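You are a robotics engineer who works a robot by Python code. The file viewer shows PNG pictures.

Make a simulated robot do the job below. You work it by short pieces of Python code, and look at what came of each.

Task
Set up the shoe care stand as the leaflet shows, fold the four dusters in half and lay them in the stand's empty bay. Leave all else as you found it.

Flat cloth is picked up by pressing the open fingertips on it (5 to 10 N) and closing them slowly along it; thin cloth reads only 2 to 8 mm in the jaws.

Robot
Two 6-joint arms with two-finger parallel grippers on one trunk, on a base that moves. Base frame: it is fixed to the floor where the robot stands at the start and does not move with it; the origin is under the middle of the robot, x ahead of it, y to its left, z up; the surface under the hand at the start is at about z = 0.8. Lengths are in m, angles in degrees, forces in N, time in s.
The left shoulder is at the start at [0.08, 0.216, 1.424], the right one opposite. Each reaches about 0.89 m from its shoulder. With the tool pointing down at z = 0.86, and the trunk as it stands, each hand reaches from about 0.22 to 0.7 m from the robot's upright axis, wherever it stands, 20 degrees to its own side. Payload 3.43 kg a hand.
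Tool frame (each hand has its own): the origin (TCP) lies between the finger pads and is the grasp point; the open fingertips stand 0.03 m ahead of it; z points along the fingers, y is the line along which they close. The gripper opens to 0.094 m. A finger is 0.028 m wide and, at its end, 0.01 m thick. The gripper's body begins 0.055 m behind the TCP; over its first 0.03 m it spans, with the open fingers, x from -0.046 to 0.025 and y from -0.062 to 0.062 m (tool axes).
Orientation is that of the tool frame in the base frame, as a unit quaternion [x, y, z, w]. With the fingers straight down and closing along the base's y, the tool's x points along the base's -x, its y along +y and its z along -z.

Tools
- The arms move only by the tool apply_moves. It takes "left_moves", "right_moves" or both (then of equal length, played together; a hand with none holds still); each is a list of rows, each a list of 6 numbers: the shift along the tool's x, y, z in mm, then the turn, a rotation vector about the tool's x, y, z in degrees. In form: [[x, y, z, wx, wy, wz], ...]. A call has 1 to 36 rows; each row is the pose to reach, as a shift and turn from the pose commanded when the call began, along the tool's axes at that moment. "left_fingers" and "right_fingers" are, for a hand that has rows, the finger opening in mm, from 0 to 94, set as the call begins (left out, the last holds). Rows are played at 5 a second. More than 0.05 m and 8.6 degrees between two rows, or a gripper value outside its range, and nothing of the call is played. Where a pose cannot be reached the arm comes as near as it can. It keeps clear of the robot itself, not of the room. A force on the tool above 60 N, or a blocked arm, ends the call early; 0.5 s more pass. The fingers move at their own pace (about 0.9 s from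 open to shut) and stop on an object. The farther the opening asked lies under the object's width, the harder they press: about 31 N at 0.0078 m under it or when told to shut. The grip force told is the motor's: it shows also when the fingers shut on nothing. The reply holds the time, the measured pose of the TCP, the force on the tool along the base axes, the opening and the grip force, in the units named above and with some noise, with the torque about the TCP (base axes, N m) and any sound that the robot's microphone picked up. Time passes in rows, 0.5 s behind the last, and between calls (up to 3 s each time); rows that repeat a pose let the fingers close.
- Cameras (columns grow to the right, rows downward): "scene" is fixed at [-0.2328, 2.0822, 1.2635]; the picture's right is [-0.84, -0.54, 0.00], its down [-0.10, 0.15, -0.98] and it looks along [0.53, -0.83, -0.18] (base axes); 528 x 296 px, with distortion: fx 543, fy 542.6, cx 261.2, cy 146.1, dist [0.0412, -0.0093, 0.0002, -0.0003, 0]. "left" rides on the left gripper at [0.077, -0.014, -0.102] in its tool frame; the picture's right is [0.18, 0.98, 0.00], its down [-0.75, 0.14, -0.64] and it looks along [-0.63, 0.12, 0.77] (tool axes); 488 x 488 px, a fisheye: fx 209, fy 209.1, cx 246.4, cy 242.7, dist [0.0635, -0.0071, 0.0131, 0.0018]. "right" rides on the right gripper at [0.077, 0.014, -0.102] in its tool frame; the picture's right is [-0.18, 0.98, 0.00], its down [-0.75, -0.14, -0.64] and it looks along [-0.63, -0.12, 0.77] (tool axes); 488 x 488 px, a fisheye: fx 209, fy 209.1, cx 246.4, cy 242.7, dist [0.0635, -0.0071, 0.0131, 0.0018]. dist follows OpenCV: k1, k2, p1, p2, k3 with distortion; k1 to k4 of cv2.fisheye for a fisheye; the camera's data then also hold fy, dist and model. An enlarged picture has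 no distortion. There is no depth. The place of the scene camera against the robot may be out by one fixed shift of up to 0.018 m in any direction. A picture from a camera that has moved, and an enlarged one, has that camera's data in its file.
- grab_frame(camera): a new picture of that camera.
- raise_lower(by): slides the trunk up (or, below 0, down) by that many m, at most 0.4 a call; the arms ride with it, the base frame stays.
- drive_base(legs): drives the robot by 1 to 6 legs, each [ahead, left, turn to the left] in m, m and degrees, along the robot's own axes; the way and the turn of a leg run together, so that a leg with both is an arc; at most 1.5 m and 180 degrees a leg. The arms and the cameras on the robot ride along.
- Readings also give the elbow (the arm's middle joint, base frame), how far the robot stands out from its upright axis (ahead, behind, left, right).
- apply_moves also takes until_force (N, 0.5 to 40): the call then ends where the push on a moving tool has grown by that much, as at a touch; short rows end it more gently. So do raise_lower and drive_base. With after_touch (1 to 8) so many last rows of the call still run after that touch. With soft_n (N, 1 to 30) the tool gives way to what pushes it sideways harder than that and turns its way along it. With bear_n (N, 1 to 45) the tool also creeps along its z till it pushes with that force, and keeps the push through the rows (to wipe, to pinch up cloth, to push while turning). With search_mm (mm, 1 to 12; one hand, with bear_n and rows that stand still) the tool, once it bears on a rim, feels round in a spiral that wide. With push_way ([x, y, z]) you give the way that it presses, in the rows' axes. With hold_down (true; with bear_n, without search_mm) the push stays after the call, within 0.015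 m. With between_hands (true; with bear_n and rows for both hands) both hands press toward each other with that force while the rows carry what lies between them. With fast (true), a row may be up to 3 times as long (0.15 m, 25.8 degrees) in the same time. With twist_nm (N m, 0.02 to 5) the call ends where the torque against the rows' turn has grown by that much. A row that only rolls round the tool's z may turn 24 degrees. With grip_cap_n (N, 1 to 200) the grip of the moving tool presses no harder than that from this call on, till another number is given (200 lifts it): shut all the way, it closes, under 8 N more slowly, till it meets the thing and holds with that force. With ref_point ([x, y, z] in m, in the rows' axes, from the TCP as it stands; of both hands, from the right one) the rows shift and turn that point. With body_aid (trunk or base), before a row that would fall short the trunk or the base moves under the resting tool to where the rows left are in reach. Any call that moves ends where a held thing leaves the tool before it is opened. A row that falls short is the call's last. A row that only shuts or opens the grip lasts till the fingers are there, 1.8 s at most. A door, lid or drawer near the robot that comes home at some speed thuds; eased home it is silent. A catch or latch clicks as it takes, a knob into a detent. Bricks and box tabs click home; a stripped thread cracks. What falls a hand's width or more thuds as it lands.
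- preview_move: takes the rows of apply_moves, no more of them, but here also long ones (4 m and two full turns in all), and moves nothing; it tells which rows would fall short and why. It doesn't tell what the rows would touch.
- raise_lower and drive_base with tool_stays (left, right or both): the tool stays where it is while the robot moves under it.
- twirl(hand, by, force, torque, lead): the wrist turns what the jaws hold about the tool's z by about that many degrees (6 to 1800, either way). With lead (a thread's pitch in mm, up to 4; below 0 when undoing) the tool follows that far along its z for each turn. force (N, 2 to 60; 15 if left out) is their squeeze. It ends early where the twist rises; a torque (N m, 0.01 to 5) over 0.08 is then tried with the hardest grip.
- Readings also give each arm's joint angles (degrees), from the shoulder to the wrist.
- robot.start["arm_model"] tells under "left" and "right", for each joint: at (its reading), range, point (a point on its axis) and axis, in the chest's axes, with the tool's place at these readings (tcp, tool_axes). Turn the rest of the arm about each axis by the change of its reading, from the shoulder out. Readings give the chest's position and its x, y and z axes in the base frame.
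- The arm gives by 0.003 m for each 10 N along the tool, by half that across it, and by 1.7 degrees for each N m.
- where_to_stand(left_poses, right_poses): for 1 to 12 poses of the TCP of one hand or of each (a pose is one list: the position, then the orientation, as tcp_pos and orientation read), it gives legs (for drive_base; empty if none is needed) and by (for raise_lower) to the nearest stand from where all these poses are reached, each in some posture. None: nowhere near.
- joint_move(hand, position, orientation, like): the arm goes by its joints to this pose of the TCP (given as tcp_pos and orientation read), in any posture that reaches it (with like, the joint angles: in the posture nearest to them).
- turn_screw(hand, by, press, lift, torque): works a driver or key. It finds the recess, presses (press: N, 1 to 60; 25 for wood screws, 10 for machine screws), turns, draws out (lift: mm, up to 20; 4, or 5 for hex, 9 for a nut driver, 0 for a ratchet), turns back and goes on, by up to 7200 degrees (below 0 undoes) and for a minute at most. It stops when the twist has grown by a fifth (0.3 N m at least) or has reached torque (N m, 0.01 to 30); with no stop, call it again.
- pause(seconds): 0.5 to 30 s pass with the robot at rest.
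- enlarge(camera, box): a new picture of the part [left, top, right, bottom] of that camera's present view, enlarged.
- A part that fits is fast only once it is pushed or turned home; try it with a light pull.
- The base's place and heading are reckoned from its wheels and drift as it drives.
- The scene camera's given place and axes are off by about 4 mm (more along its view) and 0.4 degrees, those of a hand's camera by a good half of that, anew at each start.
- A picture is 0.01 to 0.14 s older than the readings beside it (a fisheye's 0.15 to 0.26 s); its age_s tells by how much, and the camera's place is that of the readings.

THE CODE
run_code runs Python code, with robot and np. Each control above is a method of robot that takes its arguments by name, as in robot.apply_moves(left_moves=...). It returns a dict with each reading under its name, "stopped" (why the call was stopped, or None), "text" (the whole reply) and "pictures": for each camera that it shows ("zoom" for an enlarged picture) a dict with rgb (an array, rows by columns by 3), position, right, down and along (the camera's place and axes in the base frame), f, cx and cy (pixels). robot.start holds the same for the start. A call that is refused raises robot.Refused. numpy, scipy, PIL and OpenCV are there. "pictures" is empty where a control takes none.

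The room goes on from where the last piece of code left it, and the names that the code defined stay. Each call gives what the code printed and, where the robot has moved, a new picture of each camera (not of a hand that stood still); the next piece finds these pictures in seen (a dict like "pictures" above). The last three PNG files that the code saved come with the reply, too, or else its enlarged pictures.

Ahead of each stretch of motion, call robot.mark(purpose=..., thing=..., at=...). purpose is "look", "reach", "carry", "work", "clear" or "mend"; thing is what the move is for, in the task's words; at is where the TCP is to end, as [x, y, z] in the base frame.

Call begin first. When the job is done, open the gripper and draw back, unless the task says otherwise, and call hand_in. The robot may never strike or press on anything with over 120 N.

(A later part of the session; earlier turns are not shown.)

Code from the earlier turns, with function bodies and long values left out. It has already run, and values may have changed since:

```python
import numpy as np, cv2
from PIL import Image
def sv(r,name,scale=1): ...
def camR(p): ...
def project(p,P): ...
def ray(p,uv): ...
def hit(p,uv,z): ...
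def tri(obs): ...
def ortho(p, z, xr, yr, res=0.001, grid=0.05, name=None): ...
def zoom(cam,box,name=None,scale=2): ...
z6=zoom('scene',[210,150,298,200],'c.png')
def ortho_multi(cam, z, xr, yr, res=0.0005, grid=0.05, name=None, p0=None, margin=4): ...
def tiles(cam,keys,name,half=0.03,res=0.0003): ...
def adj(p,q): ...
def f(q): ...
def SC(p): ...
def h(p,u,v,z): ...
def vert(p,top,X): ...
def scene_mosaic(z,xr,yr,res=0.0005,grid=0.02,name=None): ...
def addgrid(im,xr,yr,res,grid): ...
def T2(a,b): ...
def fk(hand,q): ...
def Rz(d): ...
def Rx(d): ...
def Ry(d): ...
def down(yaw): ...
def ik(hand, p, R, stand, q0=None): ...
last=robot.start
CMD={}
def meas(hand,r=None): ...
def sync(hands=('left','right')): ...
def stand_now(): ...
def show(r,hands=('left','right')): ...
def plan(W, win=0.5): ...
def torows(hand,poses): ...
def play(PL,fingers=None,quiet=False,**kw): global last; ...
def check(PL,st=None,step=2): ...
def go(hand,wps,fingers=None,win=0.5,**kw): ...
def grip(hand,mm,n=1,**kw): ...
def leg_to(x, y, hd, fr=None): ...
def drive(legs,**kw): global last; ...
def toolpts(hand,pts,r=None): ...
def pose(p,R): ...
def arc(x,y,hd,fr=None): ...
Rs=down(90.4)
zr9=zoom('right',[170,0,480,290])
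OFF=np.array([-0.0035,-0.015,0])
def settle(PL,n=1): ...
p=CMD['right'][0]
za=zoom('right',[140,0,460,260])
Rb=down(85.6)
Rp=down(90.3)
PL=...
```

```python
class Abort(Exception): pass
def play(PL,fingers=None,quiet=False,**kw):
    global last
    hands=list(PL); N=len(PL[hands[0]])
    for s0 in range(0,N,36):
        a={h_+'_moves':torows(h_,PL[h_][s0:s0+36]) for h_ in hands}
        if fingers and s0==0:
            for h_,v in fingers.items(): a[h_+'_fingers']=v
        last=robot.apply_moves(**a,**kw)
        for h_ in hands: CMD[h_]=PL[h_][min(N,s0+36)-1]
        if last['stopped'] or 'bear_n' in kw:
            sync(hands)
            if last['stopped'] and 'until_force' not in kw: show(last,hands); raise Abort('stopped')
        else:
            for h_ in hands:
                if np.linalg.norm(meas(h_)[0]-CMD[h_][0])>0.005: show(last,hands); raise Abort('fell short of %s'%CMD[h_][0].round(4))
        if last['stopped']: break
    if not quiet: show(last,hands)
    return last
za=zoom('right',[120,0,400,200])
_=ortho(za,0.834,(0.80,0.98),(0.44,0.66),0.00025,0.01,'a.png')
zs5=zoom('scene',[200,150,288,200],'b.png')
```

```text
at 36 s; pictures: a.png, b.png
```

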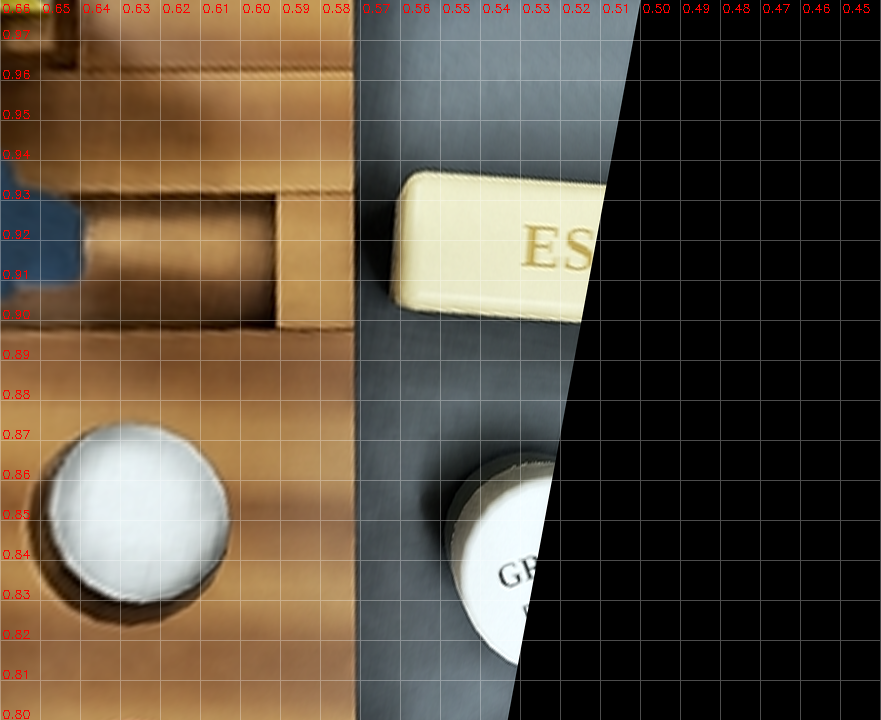

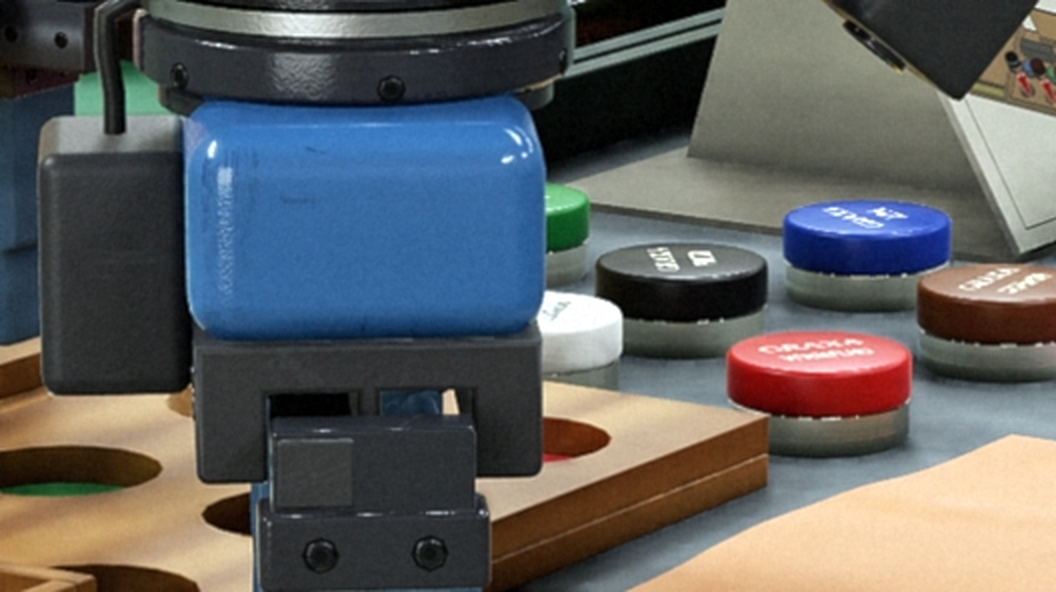

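```python
robot.mark(purpose='mend',thing='beige brush',at=[0.9155,0.501,0.851])
PL=plan({'right':[((0.917,0.64,0.888),down(90),0.1),((0.9155,0.501,0.885),Rb,0.15)]},win=0.6)
play(settle(PL,2),{'right':60})
za=zoom('right',[170,50,360,260])
_=ortho(za,0.834,(0.86,0.96),(0.42,0.60),0.0002,0.01,'a.png')
```

```text
t=38.8 stopped=None base=[0.2415, 0.6861, 37.8] chest=[0.243 0.688 1.424]
 right p=[0.9154 0.5009 0.8844] ypr=[85.4 -0.1  0.2] F=[0.7, 0.8, 0.1] open=0.0598 grip=0.0 q=[45.7, 20.7, 0.0, 74.5, 0.1, -95.4, -93.2]
  ! right joints allow a turn about the tool's z of: [260.0, -70.0]
at 39 s; pictures: scene, right, a.png
```

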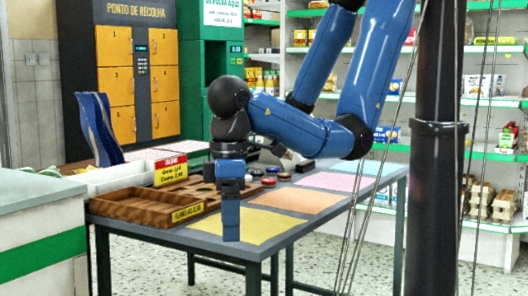

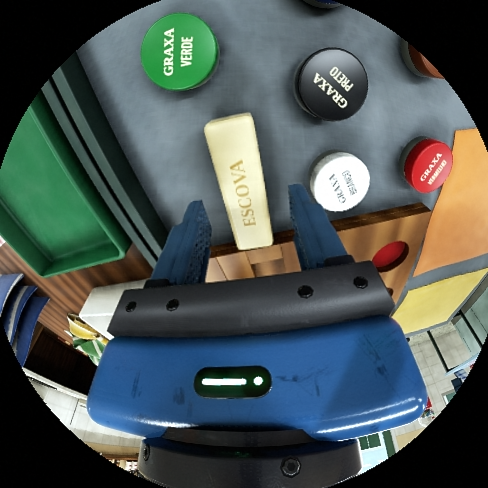

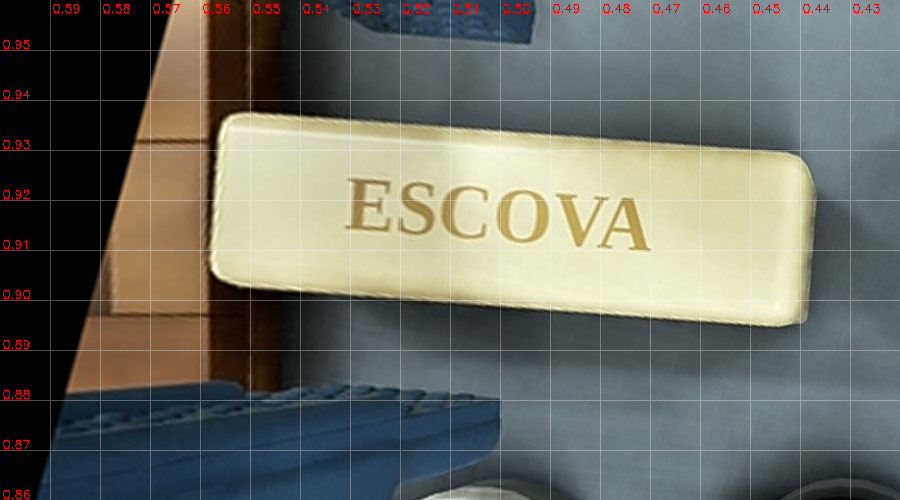

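```python
robot.mark(purpose='reach',thing='beige brush',at=[0.9168,0.498,0.851])
Rb=down(85.4)
r=go('right',[((0.9168,0.498,0.875),Rb,0.04),((0.9168,0.498,0.851),Rb,0.04)],win=0.2,until_force=8)
if not r['stopped']: grip('right',0)
```

```text
t=40.8 stopped=None base=[0.2415, 0.6861, 37.8] chest=[0.242 0.688 1.424]
 right p=[0.9162 0.4977 0.8508] ypr=[85.4 -0.1  0.2] F=[1.0, 0.4, 1.5] open=0.0598 grip=0.0 q=[46.0, 21.5, 0.0, 67.3, 0.1, -88.9, -93.6]
  ! right joints allow a turn about the tool's z of: [260.0, -70.0]
t=41.8 stopped=None base=[0.2415, 0.6861, 37.8] chest=[0.242 0.688 1.424]
 right p=[0.9163 0.498  0.8507] ypr=[85.4 -0.4 -0.2] F=[1.6, 0.3, 1.2] open=0.0347 grip=30.9 q=[46.1, 21.3, 0.0, 67.6, 0.4, -88.7, -93.7]
  ! right joints allow a turn about the tool's z of: [260.0, -70.0]
at 42 s; pictures: scene, right
```

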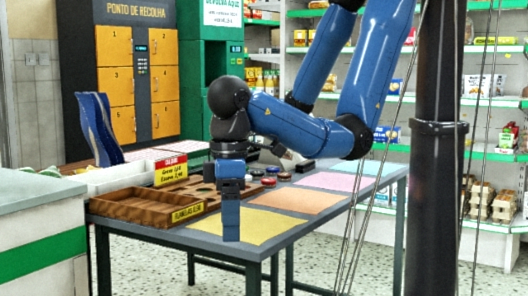

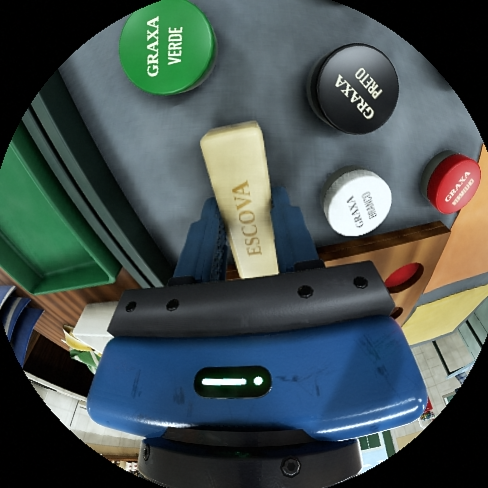

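```python
robot.mark(purpose='carry',thing='beige brush to its pocket',at=[0.9157,0.6534,0.861])
Rp=down(90.3)
PL=plan({'right':[((0.9168,0.498,0.893),Rb,0.1),((0.9157,0.645,0.893),Rp,0.16),((0.9157,0.6534,0.877),Rp,0.05)]},win=0.4)
play(settle(PL,1))
za=zoom('right',[170,80,330,240],'b.png')
_=ortho(za,0.82,(0.87,0.96),(0.57,0.69),0.00015,0.01,'a.png')
print(za['position'])
```

```text
t=44.4 stopped=None base=[0.2415, 0.6861, 37.8] chest=[0.242 0.688 1.424]
 right p=[0.9153 0.6538 0.8767] ypr=[90.2  0.1 -0.1] F=[0.6, 0.6, -0.8] open=0.0347 grip=31.4 q=[27.4, 21.3, 0.0, 72.3, -0.1, -93.5, -79.8]
  ! right joints allow a turn about the tool's z of: [250.0, -90.0]
[0.9008 0.5773 0.9784]
at 44 s; pictures: scene, right, b.png, a.png
```

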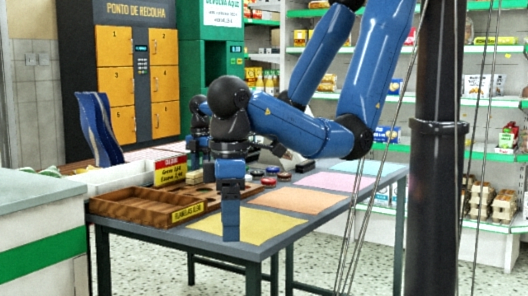

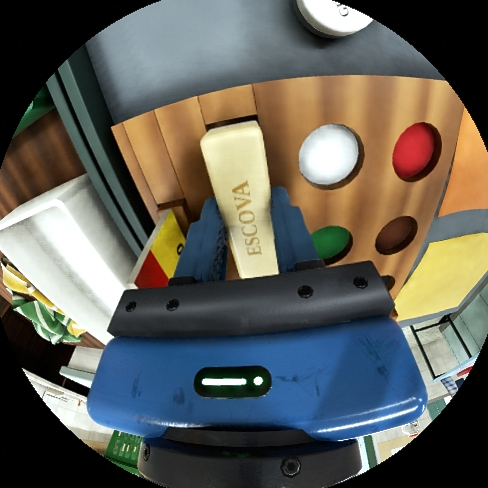

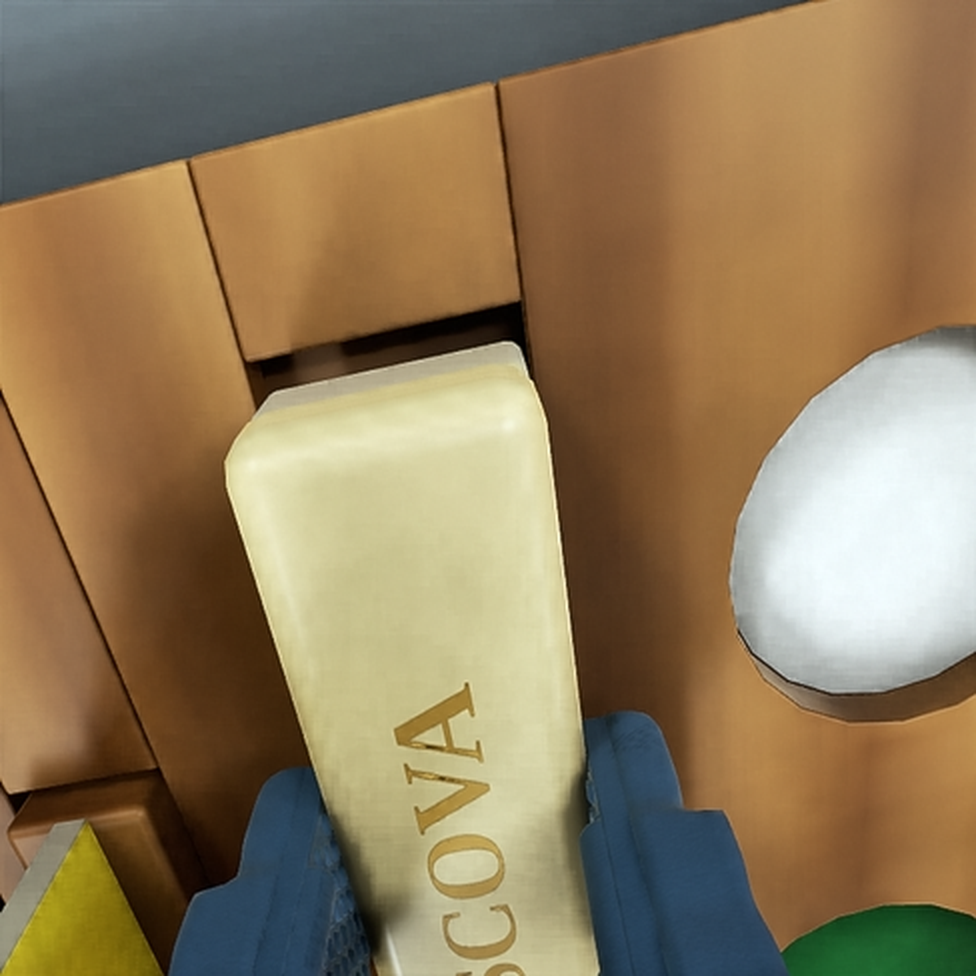

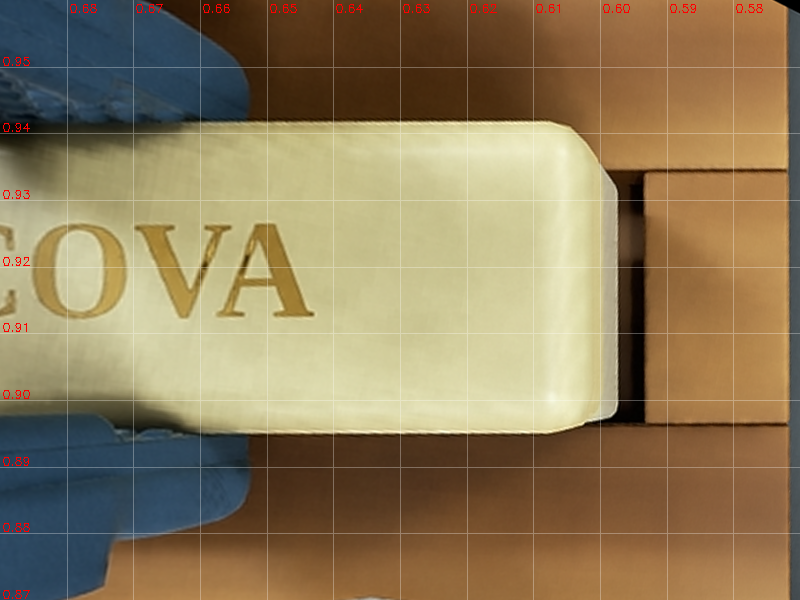

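```python
p=CMD['right'][0]+np.array([0.0008,-0.001,0])
r=go('right',[((p[0],p[1],0.874),Rp,0.02),((p[0],p[1],0.858),Rp,0.025)],win=0.2,until_force=6)
```

```text
t=45.9 stopped=None base=[0.2415, 0.6861, 37.8] chest=[0.242 0.688 1.424]
 right p=[0.9164 0.6525 0.8603] ypr=[90.2  0.  -0.2] F=[0.9, -0.4, 3.8] open=0.0347 grip=31.1 q=[27.7, 21.8, 0.0, 68.4, 0.0, -90.2, -80.0]
  ! right joints allow a turn about the tool's z of: [250.0, -90.0]
at 46 s; pictures: scene, right
```

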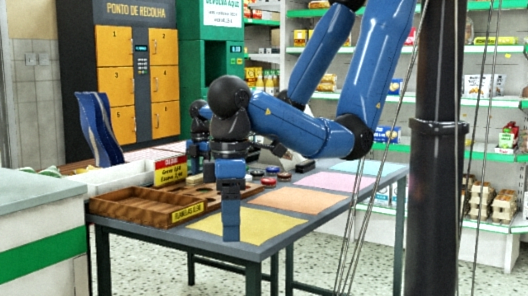

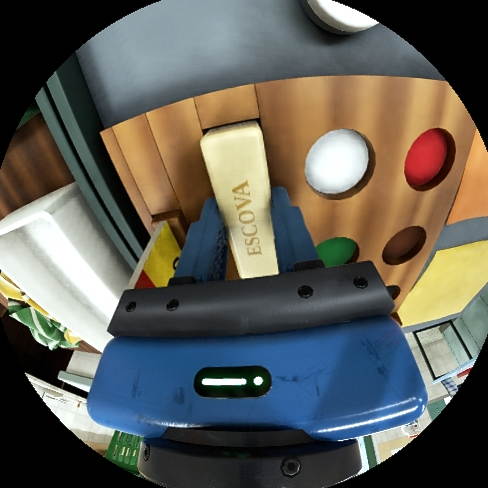

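```python
robot.mark(purpose='clear',thing='beige brush',at=[0.916,0.6525,0.895])
p=CMD['right'][0].copy(); 
play({'right':[(p+[0,0,0.002],Rp)]},{'right':58},quiet=True)
robot.mark(purpose='reach',thing='black brush',at=[0.7495,0.217,0.851])
Rb=down(94)
PL=plan({'right':[((p[0],p[1],0.902),Rp,0.1),((0.765,0.37,0.902),Rb,0.22),((0.7495,0.217,0.885),Rb,0.16)]},win=0.6); check(PL)
play(settle(PL,1))
za=zoom('right',[150,50,380,260])
_=ortho(za,0.834,(0.69,0.82),(0.13,0.31),0.0002,0.01,'a.png')
```

```text
check right 18 rows; worst 0.0 qmin [  28.    5.    0.   69.   -0. -104. -142.] qmax [ 86.  22.   0.  99.  -0. -91. -80.] elbow zmin 1.07
t=50.8 stopped=None base=[0.2415, 0.6861, 37.8] chest=[0.242 0.688 1.424]
 right p=[0.7484 0.2168 0.8838] ypr=[93.8  0.  -0.2] F=[1.0, -0.5, -0.4] open=0.0577 grip=0.1 q=[86.3, 18.1, 0.0, 78.3, 0.2, -96.3, -142.2]
  ! right joints allow a turn about the tool's z of: [310.0, -30.0]
at 51 s; pictures: scene, right, a.png
```

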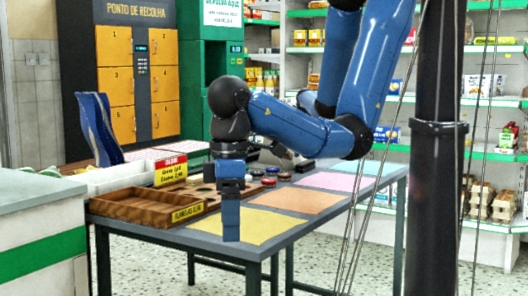

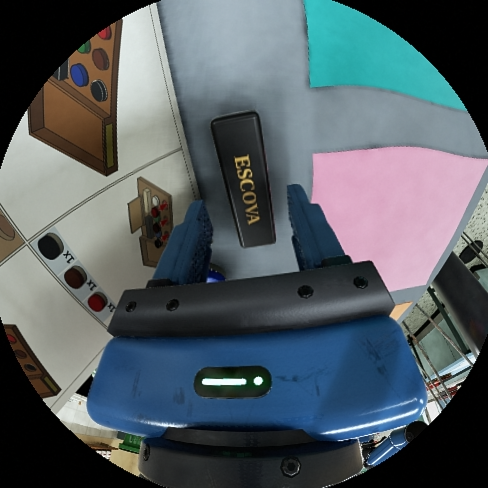

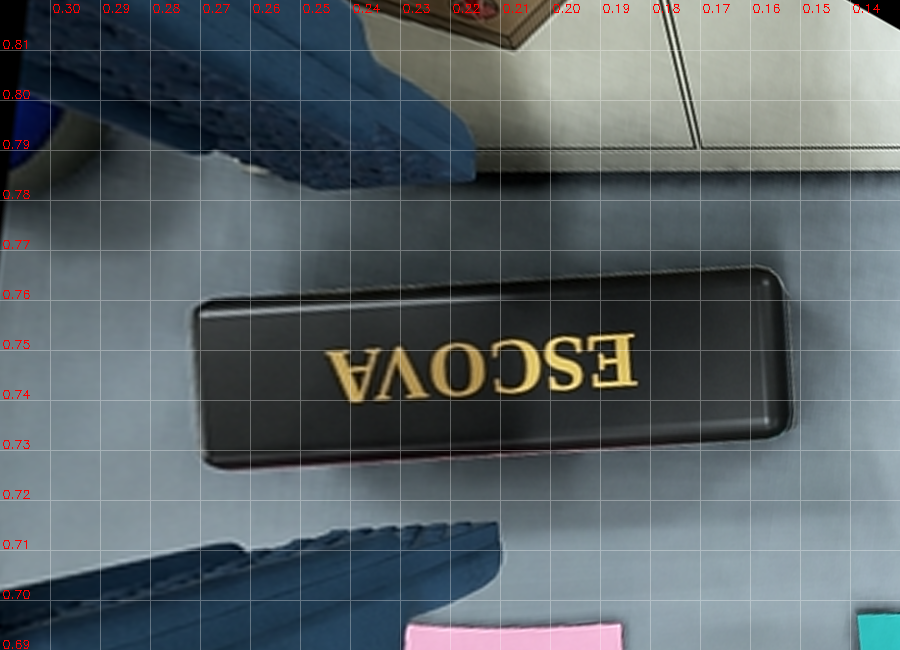

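```python
Rb=down(93.7)
def need(c,msg):
    if not c: raise Abort(msg)
r=go('right',[((0.747,0.2123,0.877),Rb,0.04),((0.747,0.2123,0.851),Rb,0.04)],win=0.2,until_force=8)
need(not r['stopped'],'touch')
r=grip('right',0); need(0.03<r['right_opening']<0.04,'grip')
robot.mark(purpose='carry',thing='black brush to its pocket',at=[0.916,0.8035,0.861])
PL=plan({'right':[((0.747,0.2123,0.905),Rb,0.1),((0.77,0.37,0.915),Rb,0.22),((0.90,0.79,0.915),Rp,0.22),((0.916,0.8030,0.90),Rp,0.08),((0.916,0.8030,0.877),Rp,0.05)]},win=0.5); check(PL)
play(settle(PL,1))
za=zoom('right',[170,80,330,240])
_=ortho(za,0.82,(0.87,0.96),(0.72,0.84),0.00015,0.01,'a.png')
print(za['position'])
```

```text
t=52.7 stopped=None base=[0.2415, 0.6861, 37.8] chest=[0.242 0.688 1.424]
 right p=[0.7457 0.2128 0.8496] ypr=[93.8  0.  -0.2] F=[0.6, 0.0, 0.0] open=0.0577 grip=0.0 q=[86.8, 18.6, 0.0, 71.3, 0.1, -89.9, -142.8]
  ! right joints allow a turn about the tool's z of: [310.0, -30.0]
t=53.9 stopped=None base=[0.2415, 0.6861, 37.8] chest=[0.242 0.688 1.424]
 right p=[0.746  0.2129 0.8503] ypr=[93.8  0.  -0.2] F=[0.0, 0.4, -0.2] open=0.0347 grip=30.8 q=[86.8, 18.7, 0.0, 71.4, 0.1, -90.0, -142.7]
  ! right joints allow a turn about the tool's z of: [310.0, -30.0]
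check right 23 rows; worst 0.0 qmin [  11.    4.    0.   57.   -0. -107. -143.] qmax [ 87.  31.   0. 103.  -0. -88. -64.] elbow zmin 1.06
t=58.8 stopped=None base=[0.2415, 0.6861, 37.8] chest=[0.243 0.688 1.424]
 right p=[0.9162 0.8035 0.8771] ypr=[90.2  0.  -0.2] F=[0.7, 0.9, 0.7] open=0.0347 grip=30.9 q=[11.4, 30.8, 0.0, 57.1, -0.1, -87.7, -63.7]
  ! right joints allow a turn about the tool's z of: [230.0, -100.0]
[0.9014 0.727  0.9788]
at 59 s; pictures: scene, right, a.png
```

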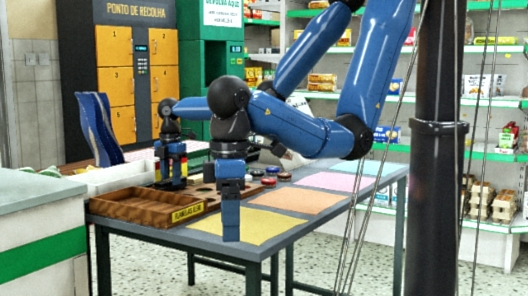

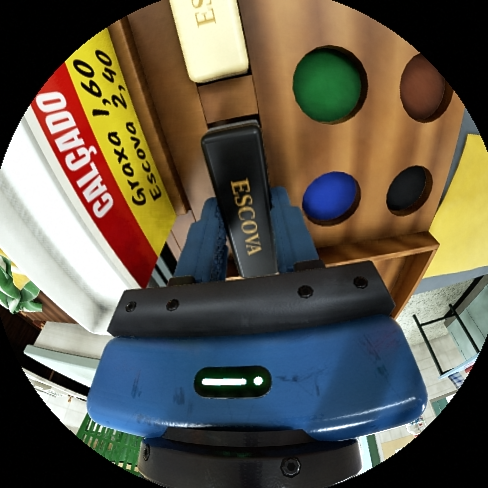

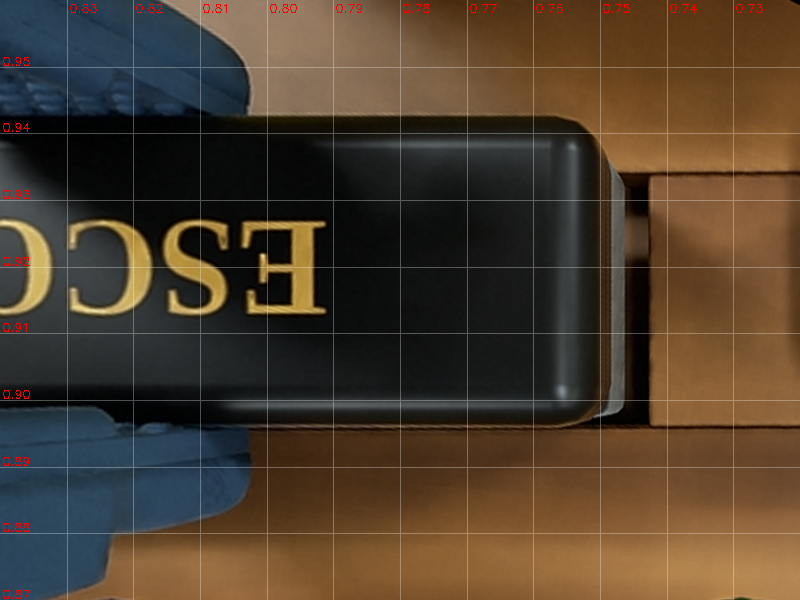

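```python
p=CMD['right'][0]+np.array([0.0,-0.0008,0])
r=go('right',[((p[0],p[1],0.874),Rp,0.02),((p[0],p[1],0.858),Rp,0.025)],win=0.2,until_force=6)
need(r['right_tcp_pos'][2]<0.863,'on rim')
robot.mark(purpose='clear',thing='black brush',at=[0.916,0.803,0.9])
p=CMD['right'][0].copy()
play({'right':[(p+[0,0,0.002],Rp)]},{'right':56},quiet=True)
robot.mark(purpose='reach',thing='white polish tin',at=[0.831,0.516,0.8415])
R9=down(90)
PL=plan({'right':[((p[0],p[1],0.905),Rp,0.1),((0.87,0.74,0.905),R9,0.2)]+[((0.831,0.53,0.895),R9,0.2),((0.831,0.516,0.872),R9,0.07)]},win=0.5); check(PL)
rows=settle(PL,1)['right']
play({'right':rows},{'right':68})
def view(z,c,half=0.045,name='a.png',circ=(),res=0.00015,cam='right'):
    xr=(c[0]-half,c[0]+half); yr=(c[1]-half,c[1]+half)
    p,im=ortho_multi(cam,z,xr,yr,res,0.01)
    for (x,y,r,col) in circ:
        for a in np.radians(np.arange(0,360,10)):
            cv2.circle(im,(int(round((yr[1]-y-r*np.sin(a))/res)),int(round((xr[1]-x-r*np.cos(a))/res))),1,col,-1)
    Image.fromarray(im).save(name); print('cam at',p['position']); return p
za=view(0.824,(0.831,0.516),circ=[(0.831,0.516,0.026,(255,0,255))])
zw=zoom('right',[100,0,420,260])
_=ortho(zw,0.824,(0.68,0.98),(0.32,0.60),0.0003,0.02,'b.png')
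```

```text
t=60.0 stopped=None base=[0.2415, 0.6861, 37.8] chest=[0.242 0.688 1.424]
 right p=[0.916  0.8026 0.8604] ypr=[90.2  0.1 -0.1] F=[0.9, 1.2, 5.3] open=0.0347 grip=30.6 q=[11.5, 31.5, 0.0, 52.7, -0.1, -84.2, -63.8]
  ! right joints allow a turn about the tool's z of: [230.0, -100.0]
check right 14 rows; worst 0.0 qmin [  12.    6.    0.   54.   -0. -103.  -97.] qmax [ 45.  31.   0.  95.  -0. -85. -64.] elbow zmin 1.07
t=63.9 stopped=None base=[0.2415, 0.6861, 37.8] chest=[0.242 0.688 1.424]
 right p=[0.8306 0.5159 0.871 ] ypr=[89.7 -0.2 -0.1] F=[0.9, 1.3, 1.4] open=0.0676 grip=0.0 q=[45.3, 6.2, 0.0, 92.0, 0.3, -98.2, -97.1]
  ! right joints allow a turn about the tool's z of: [270.0, -70.0]
cam at [0.8153 0.4389 0.9724]
at 64 s; pictures: scene, right, a.png, b.png
```

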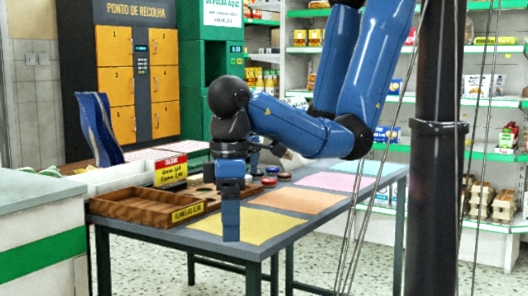

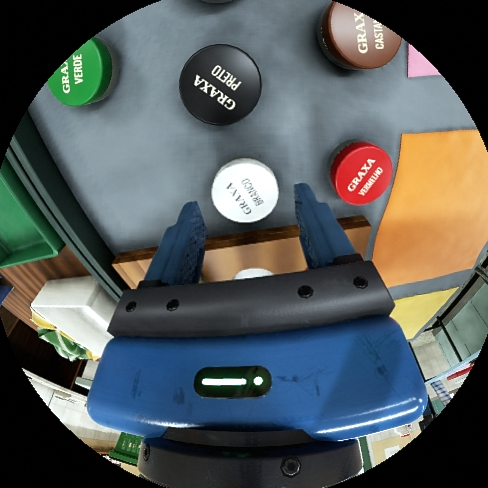

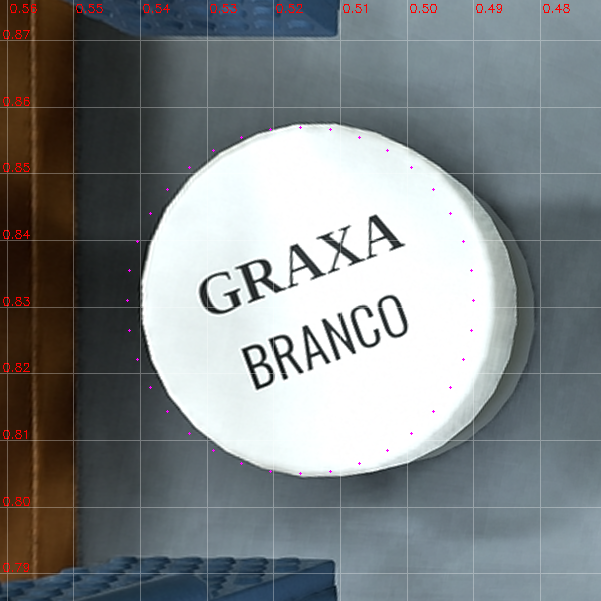

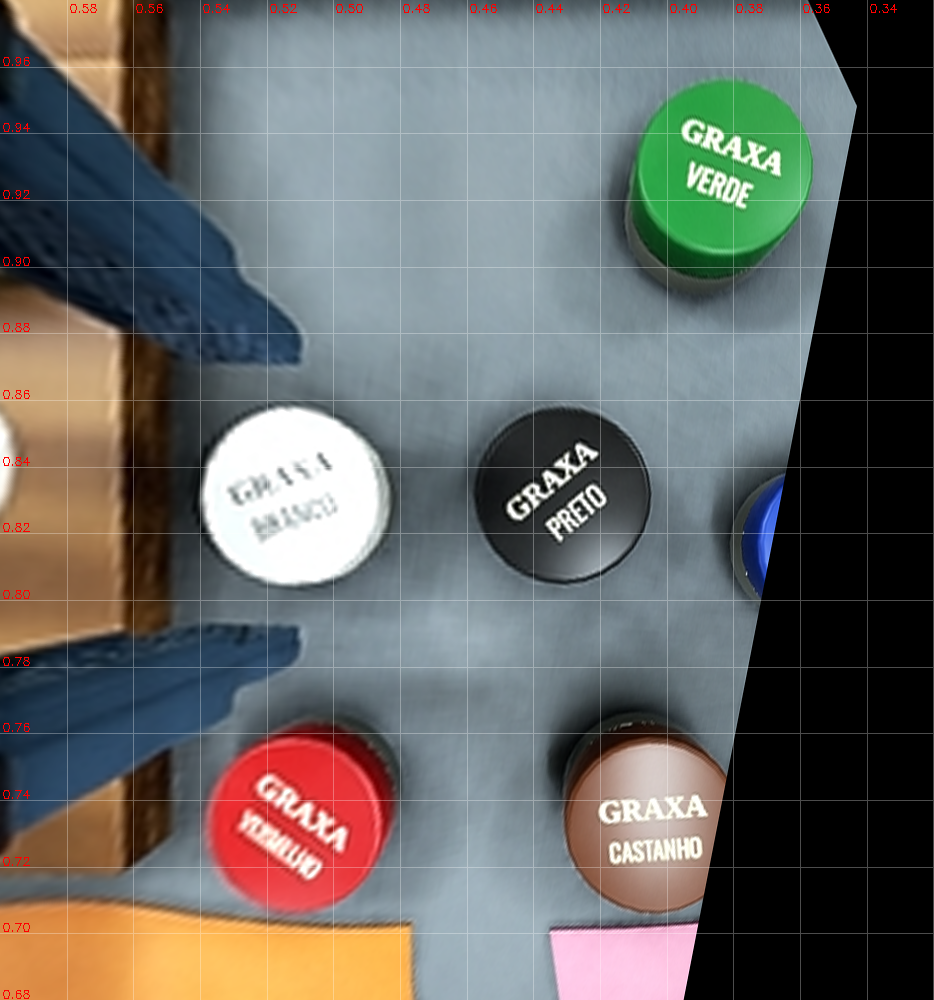

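```python
ZP=0.8425
def pick_tin(x,y,R):
    z0=CMD['right'][0][2]
    r=go('right',[((x,y,z0-0.007),R,0.04),((x,y,ZP),R,0.04)],win=0.2,until_force=8,quiet=True)
    need(not r['stopped'],'touch')
    r=grip('right',0); need(0.046<r['right_opening']<0.056,'grip')
def carry_tin(name,hx,hy,R=None,zt=0.895):
    R=R9 if R is None else R
    robot.mark(purpose='carry',thing=name+' polish tin to its hole',at=[hx,hy,ZP+0.01])
    p,R0=CMD['right']; d=np.array([hx,hy])-p[:2]; d/=np.linalg.norm(d)
    PL=plan({'right':[((p[0],p[1],zt),R0,0.12),((hx-0.012*d[0],hy-0.012*d[1],zt),R,0.2),((hx,hy,zt-0.012),R,0.07),((hx,hy,ZP+0.026),R,0.05)]},win=0.4); check(PL)
    play(settle(PL,1))
    pt,Rt=meas('right'); zb=pt[2]-ZP+0.8
    p=view(0.82,(hx,hy-0.005),0.04,'a.png',circ=[(hx,hy,0.028,(255,0,255))],res=0.00012)
    im=ortho(p,zb+0.024,(pt[0]-0.04,pt[0]+0.04),(pt[1]-0.045,pt[1]+0.035),0.00012,0.01)
    for a in np.radians(np.arange(0,360,10)):
        cv2.circle(im,(int(round((0.035-0.0264*np.sin(a))/0.00012)),int(round((0.04-0.0264*np.cos(a))/0.00012))),1,(255,0,255),-1)
    Image.fromarray(im).save('b.png')
HOLE={'white':(0.842,0.6335),'green':(0.842,0.7286),'blue':(0.842,0.823),'red':(0.758,0.6335),'brown':(0.758,0.7284),'black':(0.758,0.8225)}
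pick_tin(0.8315,0.5138,R9)
carry_tin('white',*HOLE['white'],zt=0.885)
```

```text
t=66.7 stopped=None base=[0.2415, 0.6861, 37.8] chest=[0.242 0.688 1.424]
 right p=[0.8315 0.5138 0.8424] ypr=[89.7 -0.2 -0.1] F=[0.6, -0.5, 0.5] open=0.0527 grip=31.2 q=[45.5, 6.5, 0.0, 86.5, 0.2, -93.0, -97.4]
  ! right joints allow a turn about the tool's z of: [270.0, -70.0]
check right 9 rows; worst 0.0 qmin [  28.    6.    0.   87.   -0. -100.  -98.] qmax [ 45.   9.   0.  93.  -0. -94. -81.] elbow zmin 1.07
t=68.9 stopped=None base=[0.2415, 0.6861, 37.8] chest=[0.242 0.688 1.424]
 right p=[0.8414 0.6341 0.8682] ypr=[89.7 -0.2 -0.1] F=[1.4, -0.1, -0.4] open=0.0527 grip=30.7 q=[28.4, 8.3, 0.0, 88.9, 0.2, -97.1, -80.2]
  ! right joints allow a turn about the tool's z of: [250.0, -90.0]
cam at [0.826  0.5573 0.9697]
at 69 s; pictures: scene, right, a.png, b.png
```

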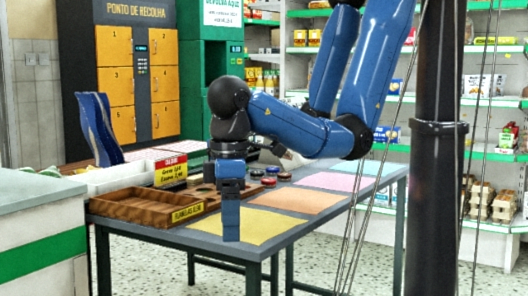

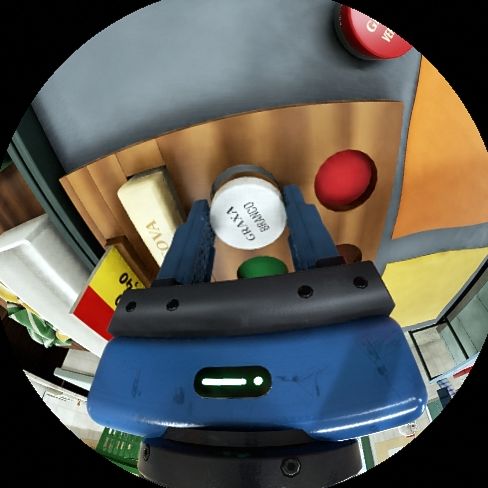

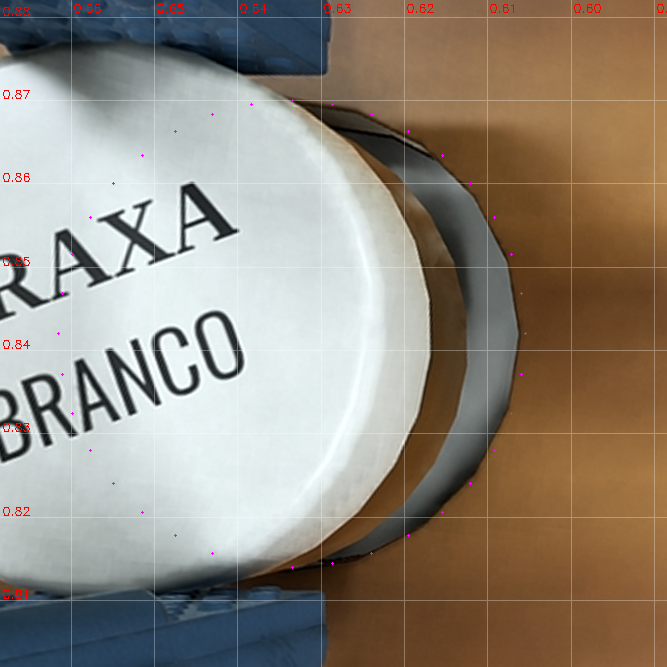

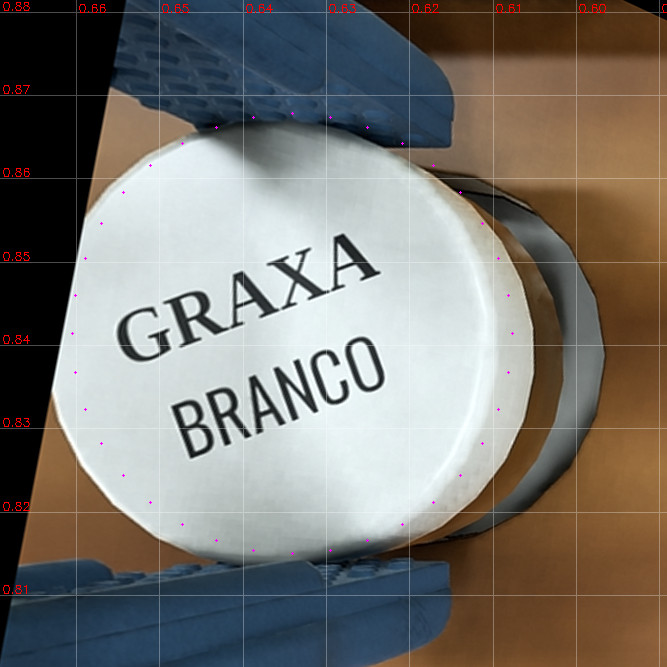

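```python
def set_tin(name,dx,dy,op=66):
    p,R=CMD['right']; p=p+np.array([dx,dy,0])
    r=go('right',[((p[0],p[1],p[2]-0.002),R,0.015),((p[0],p[1],ZP+0.0075),R,0.025)],win=0.2,until_force=6)
    need(r['right_tcp_pos'][2]<ZP+0.0125,'on rim')
    robot.mark(purpose='clear',thing=name+' polish tin',at=[p[0],p[1],0.89])
    play({'right':[(CMD['right'][0]+[0,0,0.002],R)]},{'right':op},quiet=True)
def over_tin(name,x,y,R,via=(),zt=0.892):
    robot.mark(purpose='reach',thing=name+' polish tin',at=[x,y,ZP])
    p,R0=CMD['right']; d=np.array([x,y])-p[:2]; d/=np.linalg.norm(d)
    PL=plan({'right':[((p[0],p[1],zt),R0,0.1)]+list(via)+[((x-0.012*d[0],y-0.012*d[1],zt-0.005),R,0.2),((x,y,0.877),R,0.07),((x,y,0.868),R,0.04)]},win=0.5); check(PL)
    play(settle(PL,1))
    return view(0.8245,(x,y),0.04,circ=[(x,y,0.0264,(255,0,255))],res=0.00012)
set_tin('white',0.0008,-0.0018)
Rg=down(25)
za=over_tin('green',0.9305,0.384,Rg,via=[((0.875,0.50,0.892),down(45),0.2)])
```

```text
t=70.3 stopped=None base=[0.2415, 0.6861, 37.8] chest=[0.242 0.688 1.424]
 right p=[0.843  0.6317 0.8525] ypr=[89.7 -0.2 -0.2] F=[2.5, 0.6, 4.1] open=0.0527 grip=31.2 q=[28.8, 8.6, 0.0, 85.6, 0.2, -94.0, -80.6]
  ! right joints allow a turn about the tool's z of: [250.0, -90.0]
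check right 16 rows; worst 0.0 qmin [  29.    9.    0.   58.   -0. -101.  -81.] qmax [ 58.  29.   0.  92.  -0. -87. -45.] elbow zmin 1.07
t=74.9 stopped=None base=[0.2415, 0.6861, 37.8] chest=[0.242 0.688 1.424]
 right p=[0.9296 0.3842 0.8671] ypr=[25.  -0.2  0.1] F=[-0.8, 0.2, 0.9] open=0.0658 grip=0.0 q=[58.2, 29.1, 0.0, 58.1, 0.2, -87.0, -45.3]
  ! right joints allow a turn about the tool's z of: [210.0, -120.0]
cam at [0.8532 0.3647 0.9687]
at 75 s; pictures: scene, right, a.png
```

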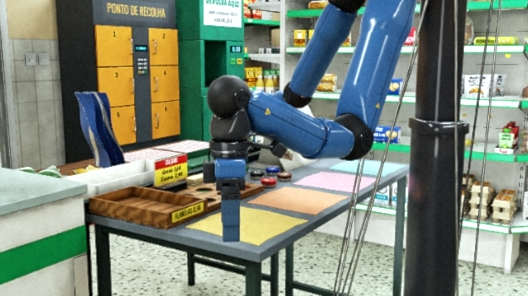

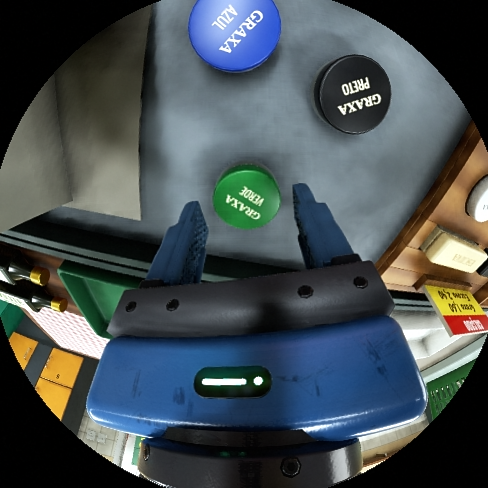

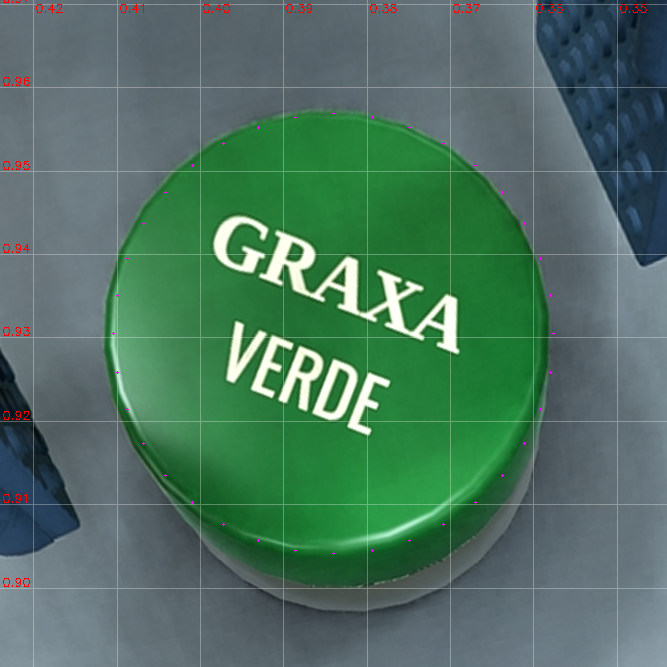

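```python
zw=zoom('right',[170,0,420,150])
_=ortho(zw,0.8245,(0.77,0.89),(0.28,0.48),0.0002,0.01,'c.png')
pick_tin(0.9312,0.385,Rg)
carry_tin('green',0.8425,0.7280,zt=0.905)
```

```text
t=77.8 stopped=None base=[0.2415, 0.6861, 37.8] chest=[0.242 0.688 1.424]
 right p=[0.9303 0.3846 0.8422] ypr=[25.  -0.2 -0. ] F=[1.2, 0.2, 1.2] open=0.0524 grip=30.7 q=[58.2, 30.5, 0.0, 51.2, 0.2, -81.5, -45.3]
  ! right joints allow a turn about the tool's z of: [210.0, -120.0]
check right 17 rows; worst 0.0 qmin [  16.   12.    0.   53.   -0. -102.  -69.] qmax [ 58.  30.   0.  90.  -0. -83. -45.] elbow zmin 1.08
t=81.4 stopped=None base=[0.2415, 0.6861, 37.8] chest=[0.242 0.688 1.424]
 right p=[0.8428 0.7284 0.8682] ypr=[89.8 -0.1  0.2] F=[1.5, -0.1, 0.3] open=0.0524 grip=31.1 q=[16.1, 12.9, 0.0, 82.8, 0.2, -95.9, -68.2]
  ! right joints allow a turn about the tool's z of: [240.0, -100.0]
cam at [0.8285 0.6515 0.9698]
at 81 s; pictures: scene, right, c.png, a.png, b.png
```

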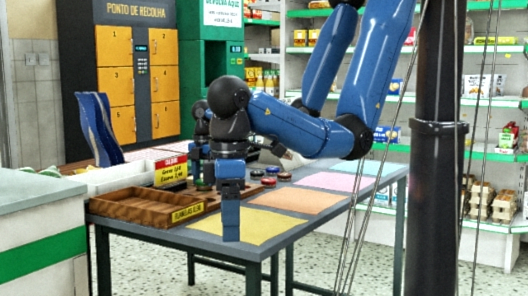

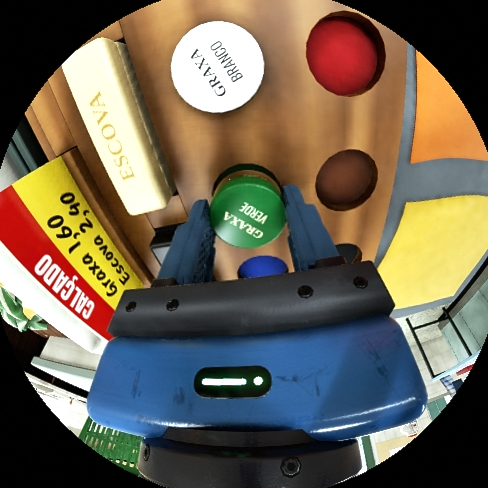

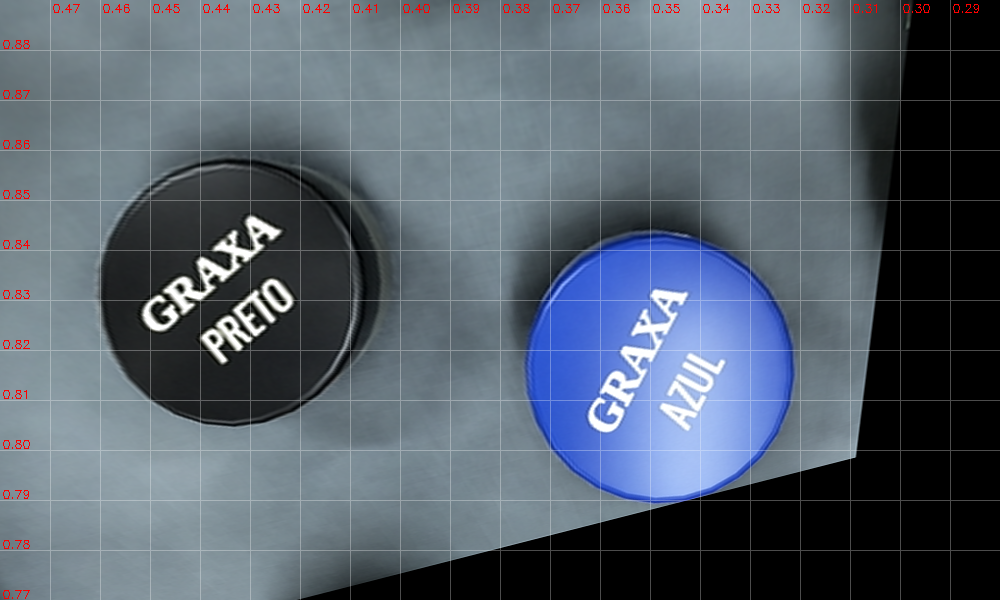

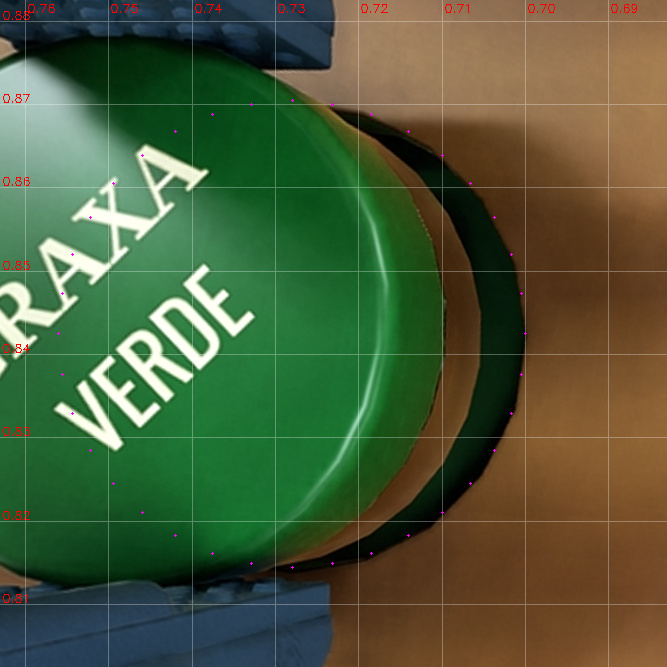

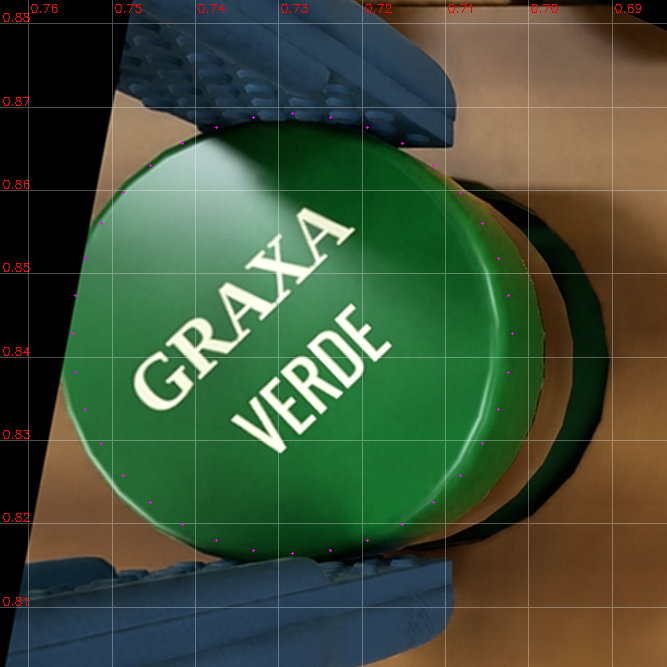

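```python
set_tin('green',-0.0006,-0.0008)
za=over_tin('blue',0.8165,0.348,R9)
```

```text
t=82.9 stopped=None base=[0.2415, 0.6861, 37.8] chest=[0.242 0.687 1.424]
 right p=[0.8422 0.7278 0.8521] ypr=[89.9 -0.3  0. ] F=[2.3, 0.2, 5.3] open=0.0524 grip=31.2 q=[16.2, 12.9, 0.0, 79.9, 0.3, -92.7, -68.3]
  ! right joints allow a turn about the tool's z of: [240.0, -100.0]
check right 16 rows; worst 0.0 qmin [  16.    6.    0.   81.   -0. -102. -120.] qmax [ 68.  13.   0.  95.  -0. -94. -68.] elbow zmin 1.07
t=87.3 stopped=None base=[0.2415, 0.6861, 37.8] chest=[0.242 0.688 1.424]
 right p=[0.8157 0.3479 0.8669] ypr=[89.9 -0.3  0. ] F=[0.6, 1.3, -1.0] open=0.0665 grip=0.1 q=[68.0, 13.0, 0.0, 82.5, 0.3, -95.6, -120.1]
  ! right joints allow a turn about the tool's z of: [290.0, -50.0]
cam at [0.8008 0.2706 0.9682]
at 87 s; pictures: scene, right, a.png
```

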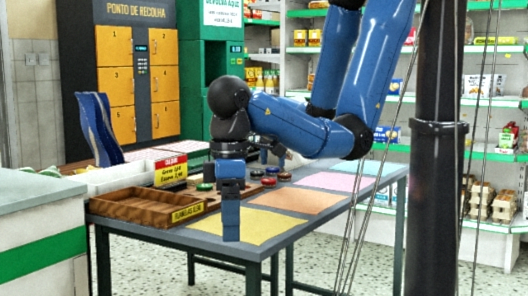

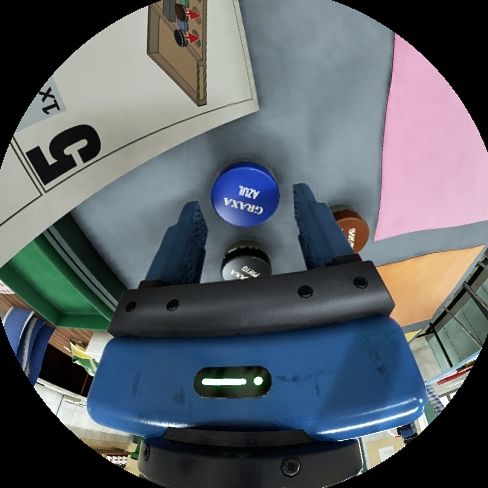

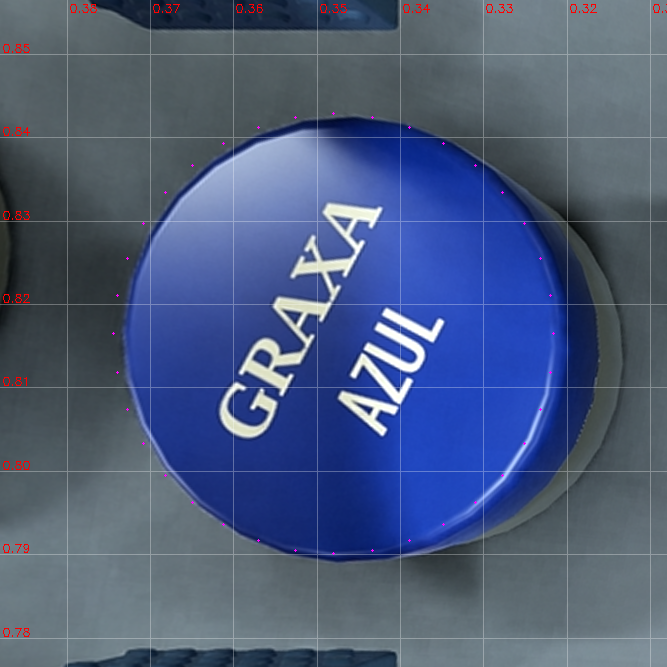

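```python
pick_tin(0.8168,0.3475,R9)
carry_tin('blue',0.842,0.8222,zt=0.9)
```

```text
t=90.0 stopped=None base=[0.2415, 0.6861, 37.8] chest=[0.242 0.688 1.424]
 right p=[0.8164 0.3477 0.8414] ypr=[89.9 -0.3  0. ] F=[0.7, 1.3, -0.2] open=0.0524 grip=31.2 q=[67.9, 13.4, 0.0, 77.3, 0.2, -90.9, -120.0]
  ! right joints allow a turn about the tool's z of: [290.0, -50.0]
check right 20 rows; worst 0.0 qmin [   5.    6.    0.   72.   -0. -104. -120.] qmax [ 68.  20.   0.  98.  -0. -92. -58.] elbow zmin 1.07
t=94.4 stopped=None base=[0.2415, 0.6861, 37.8] chest=[0.242 0.688 1.424]
 right p=[0.8422 0.8228 0.8686] ypr=[89.9 -0.2  0. ] F=[1.8, -0.2, -0.1] open=0.0524 grip=31.5 q=[5.5, 20.2, 0.0, 72.5, 0.1, -92.6, -57.6]
  ! right joints allow a turn about the tool's z of: [230.0, -110.0]
cam at [0.8273 0.746  0.9703]
at 94 s; pictures: scene, right, a.png, b.png
```

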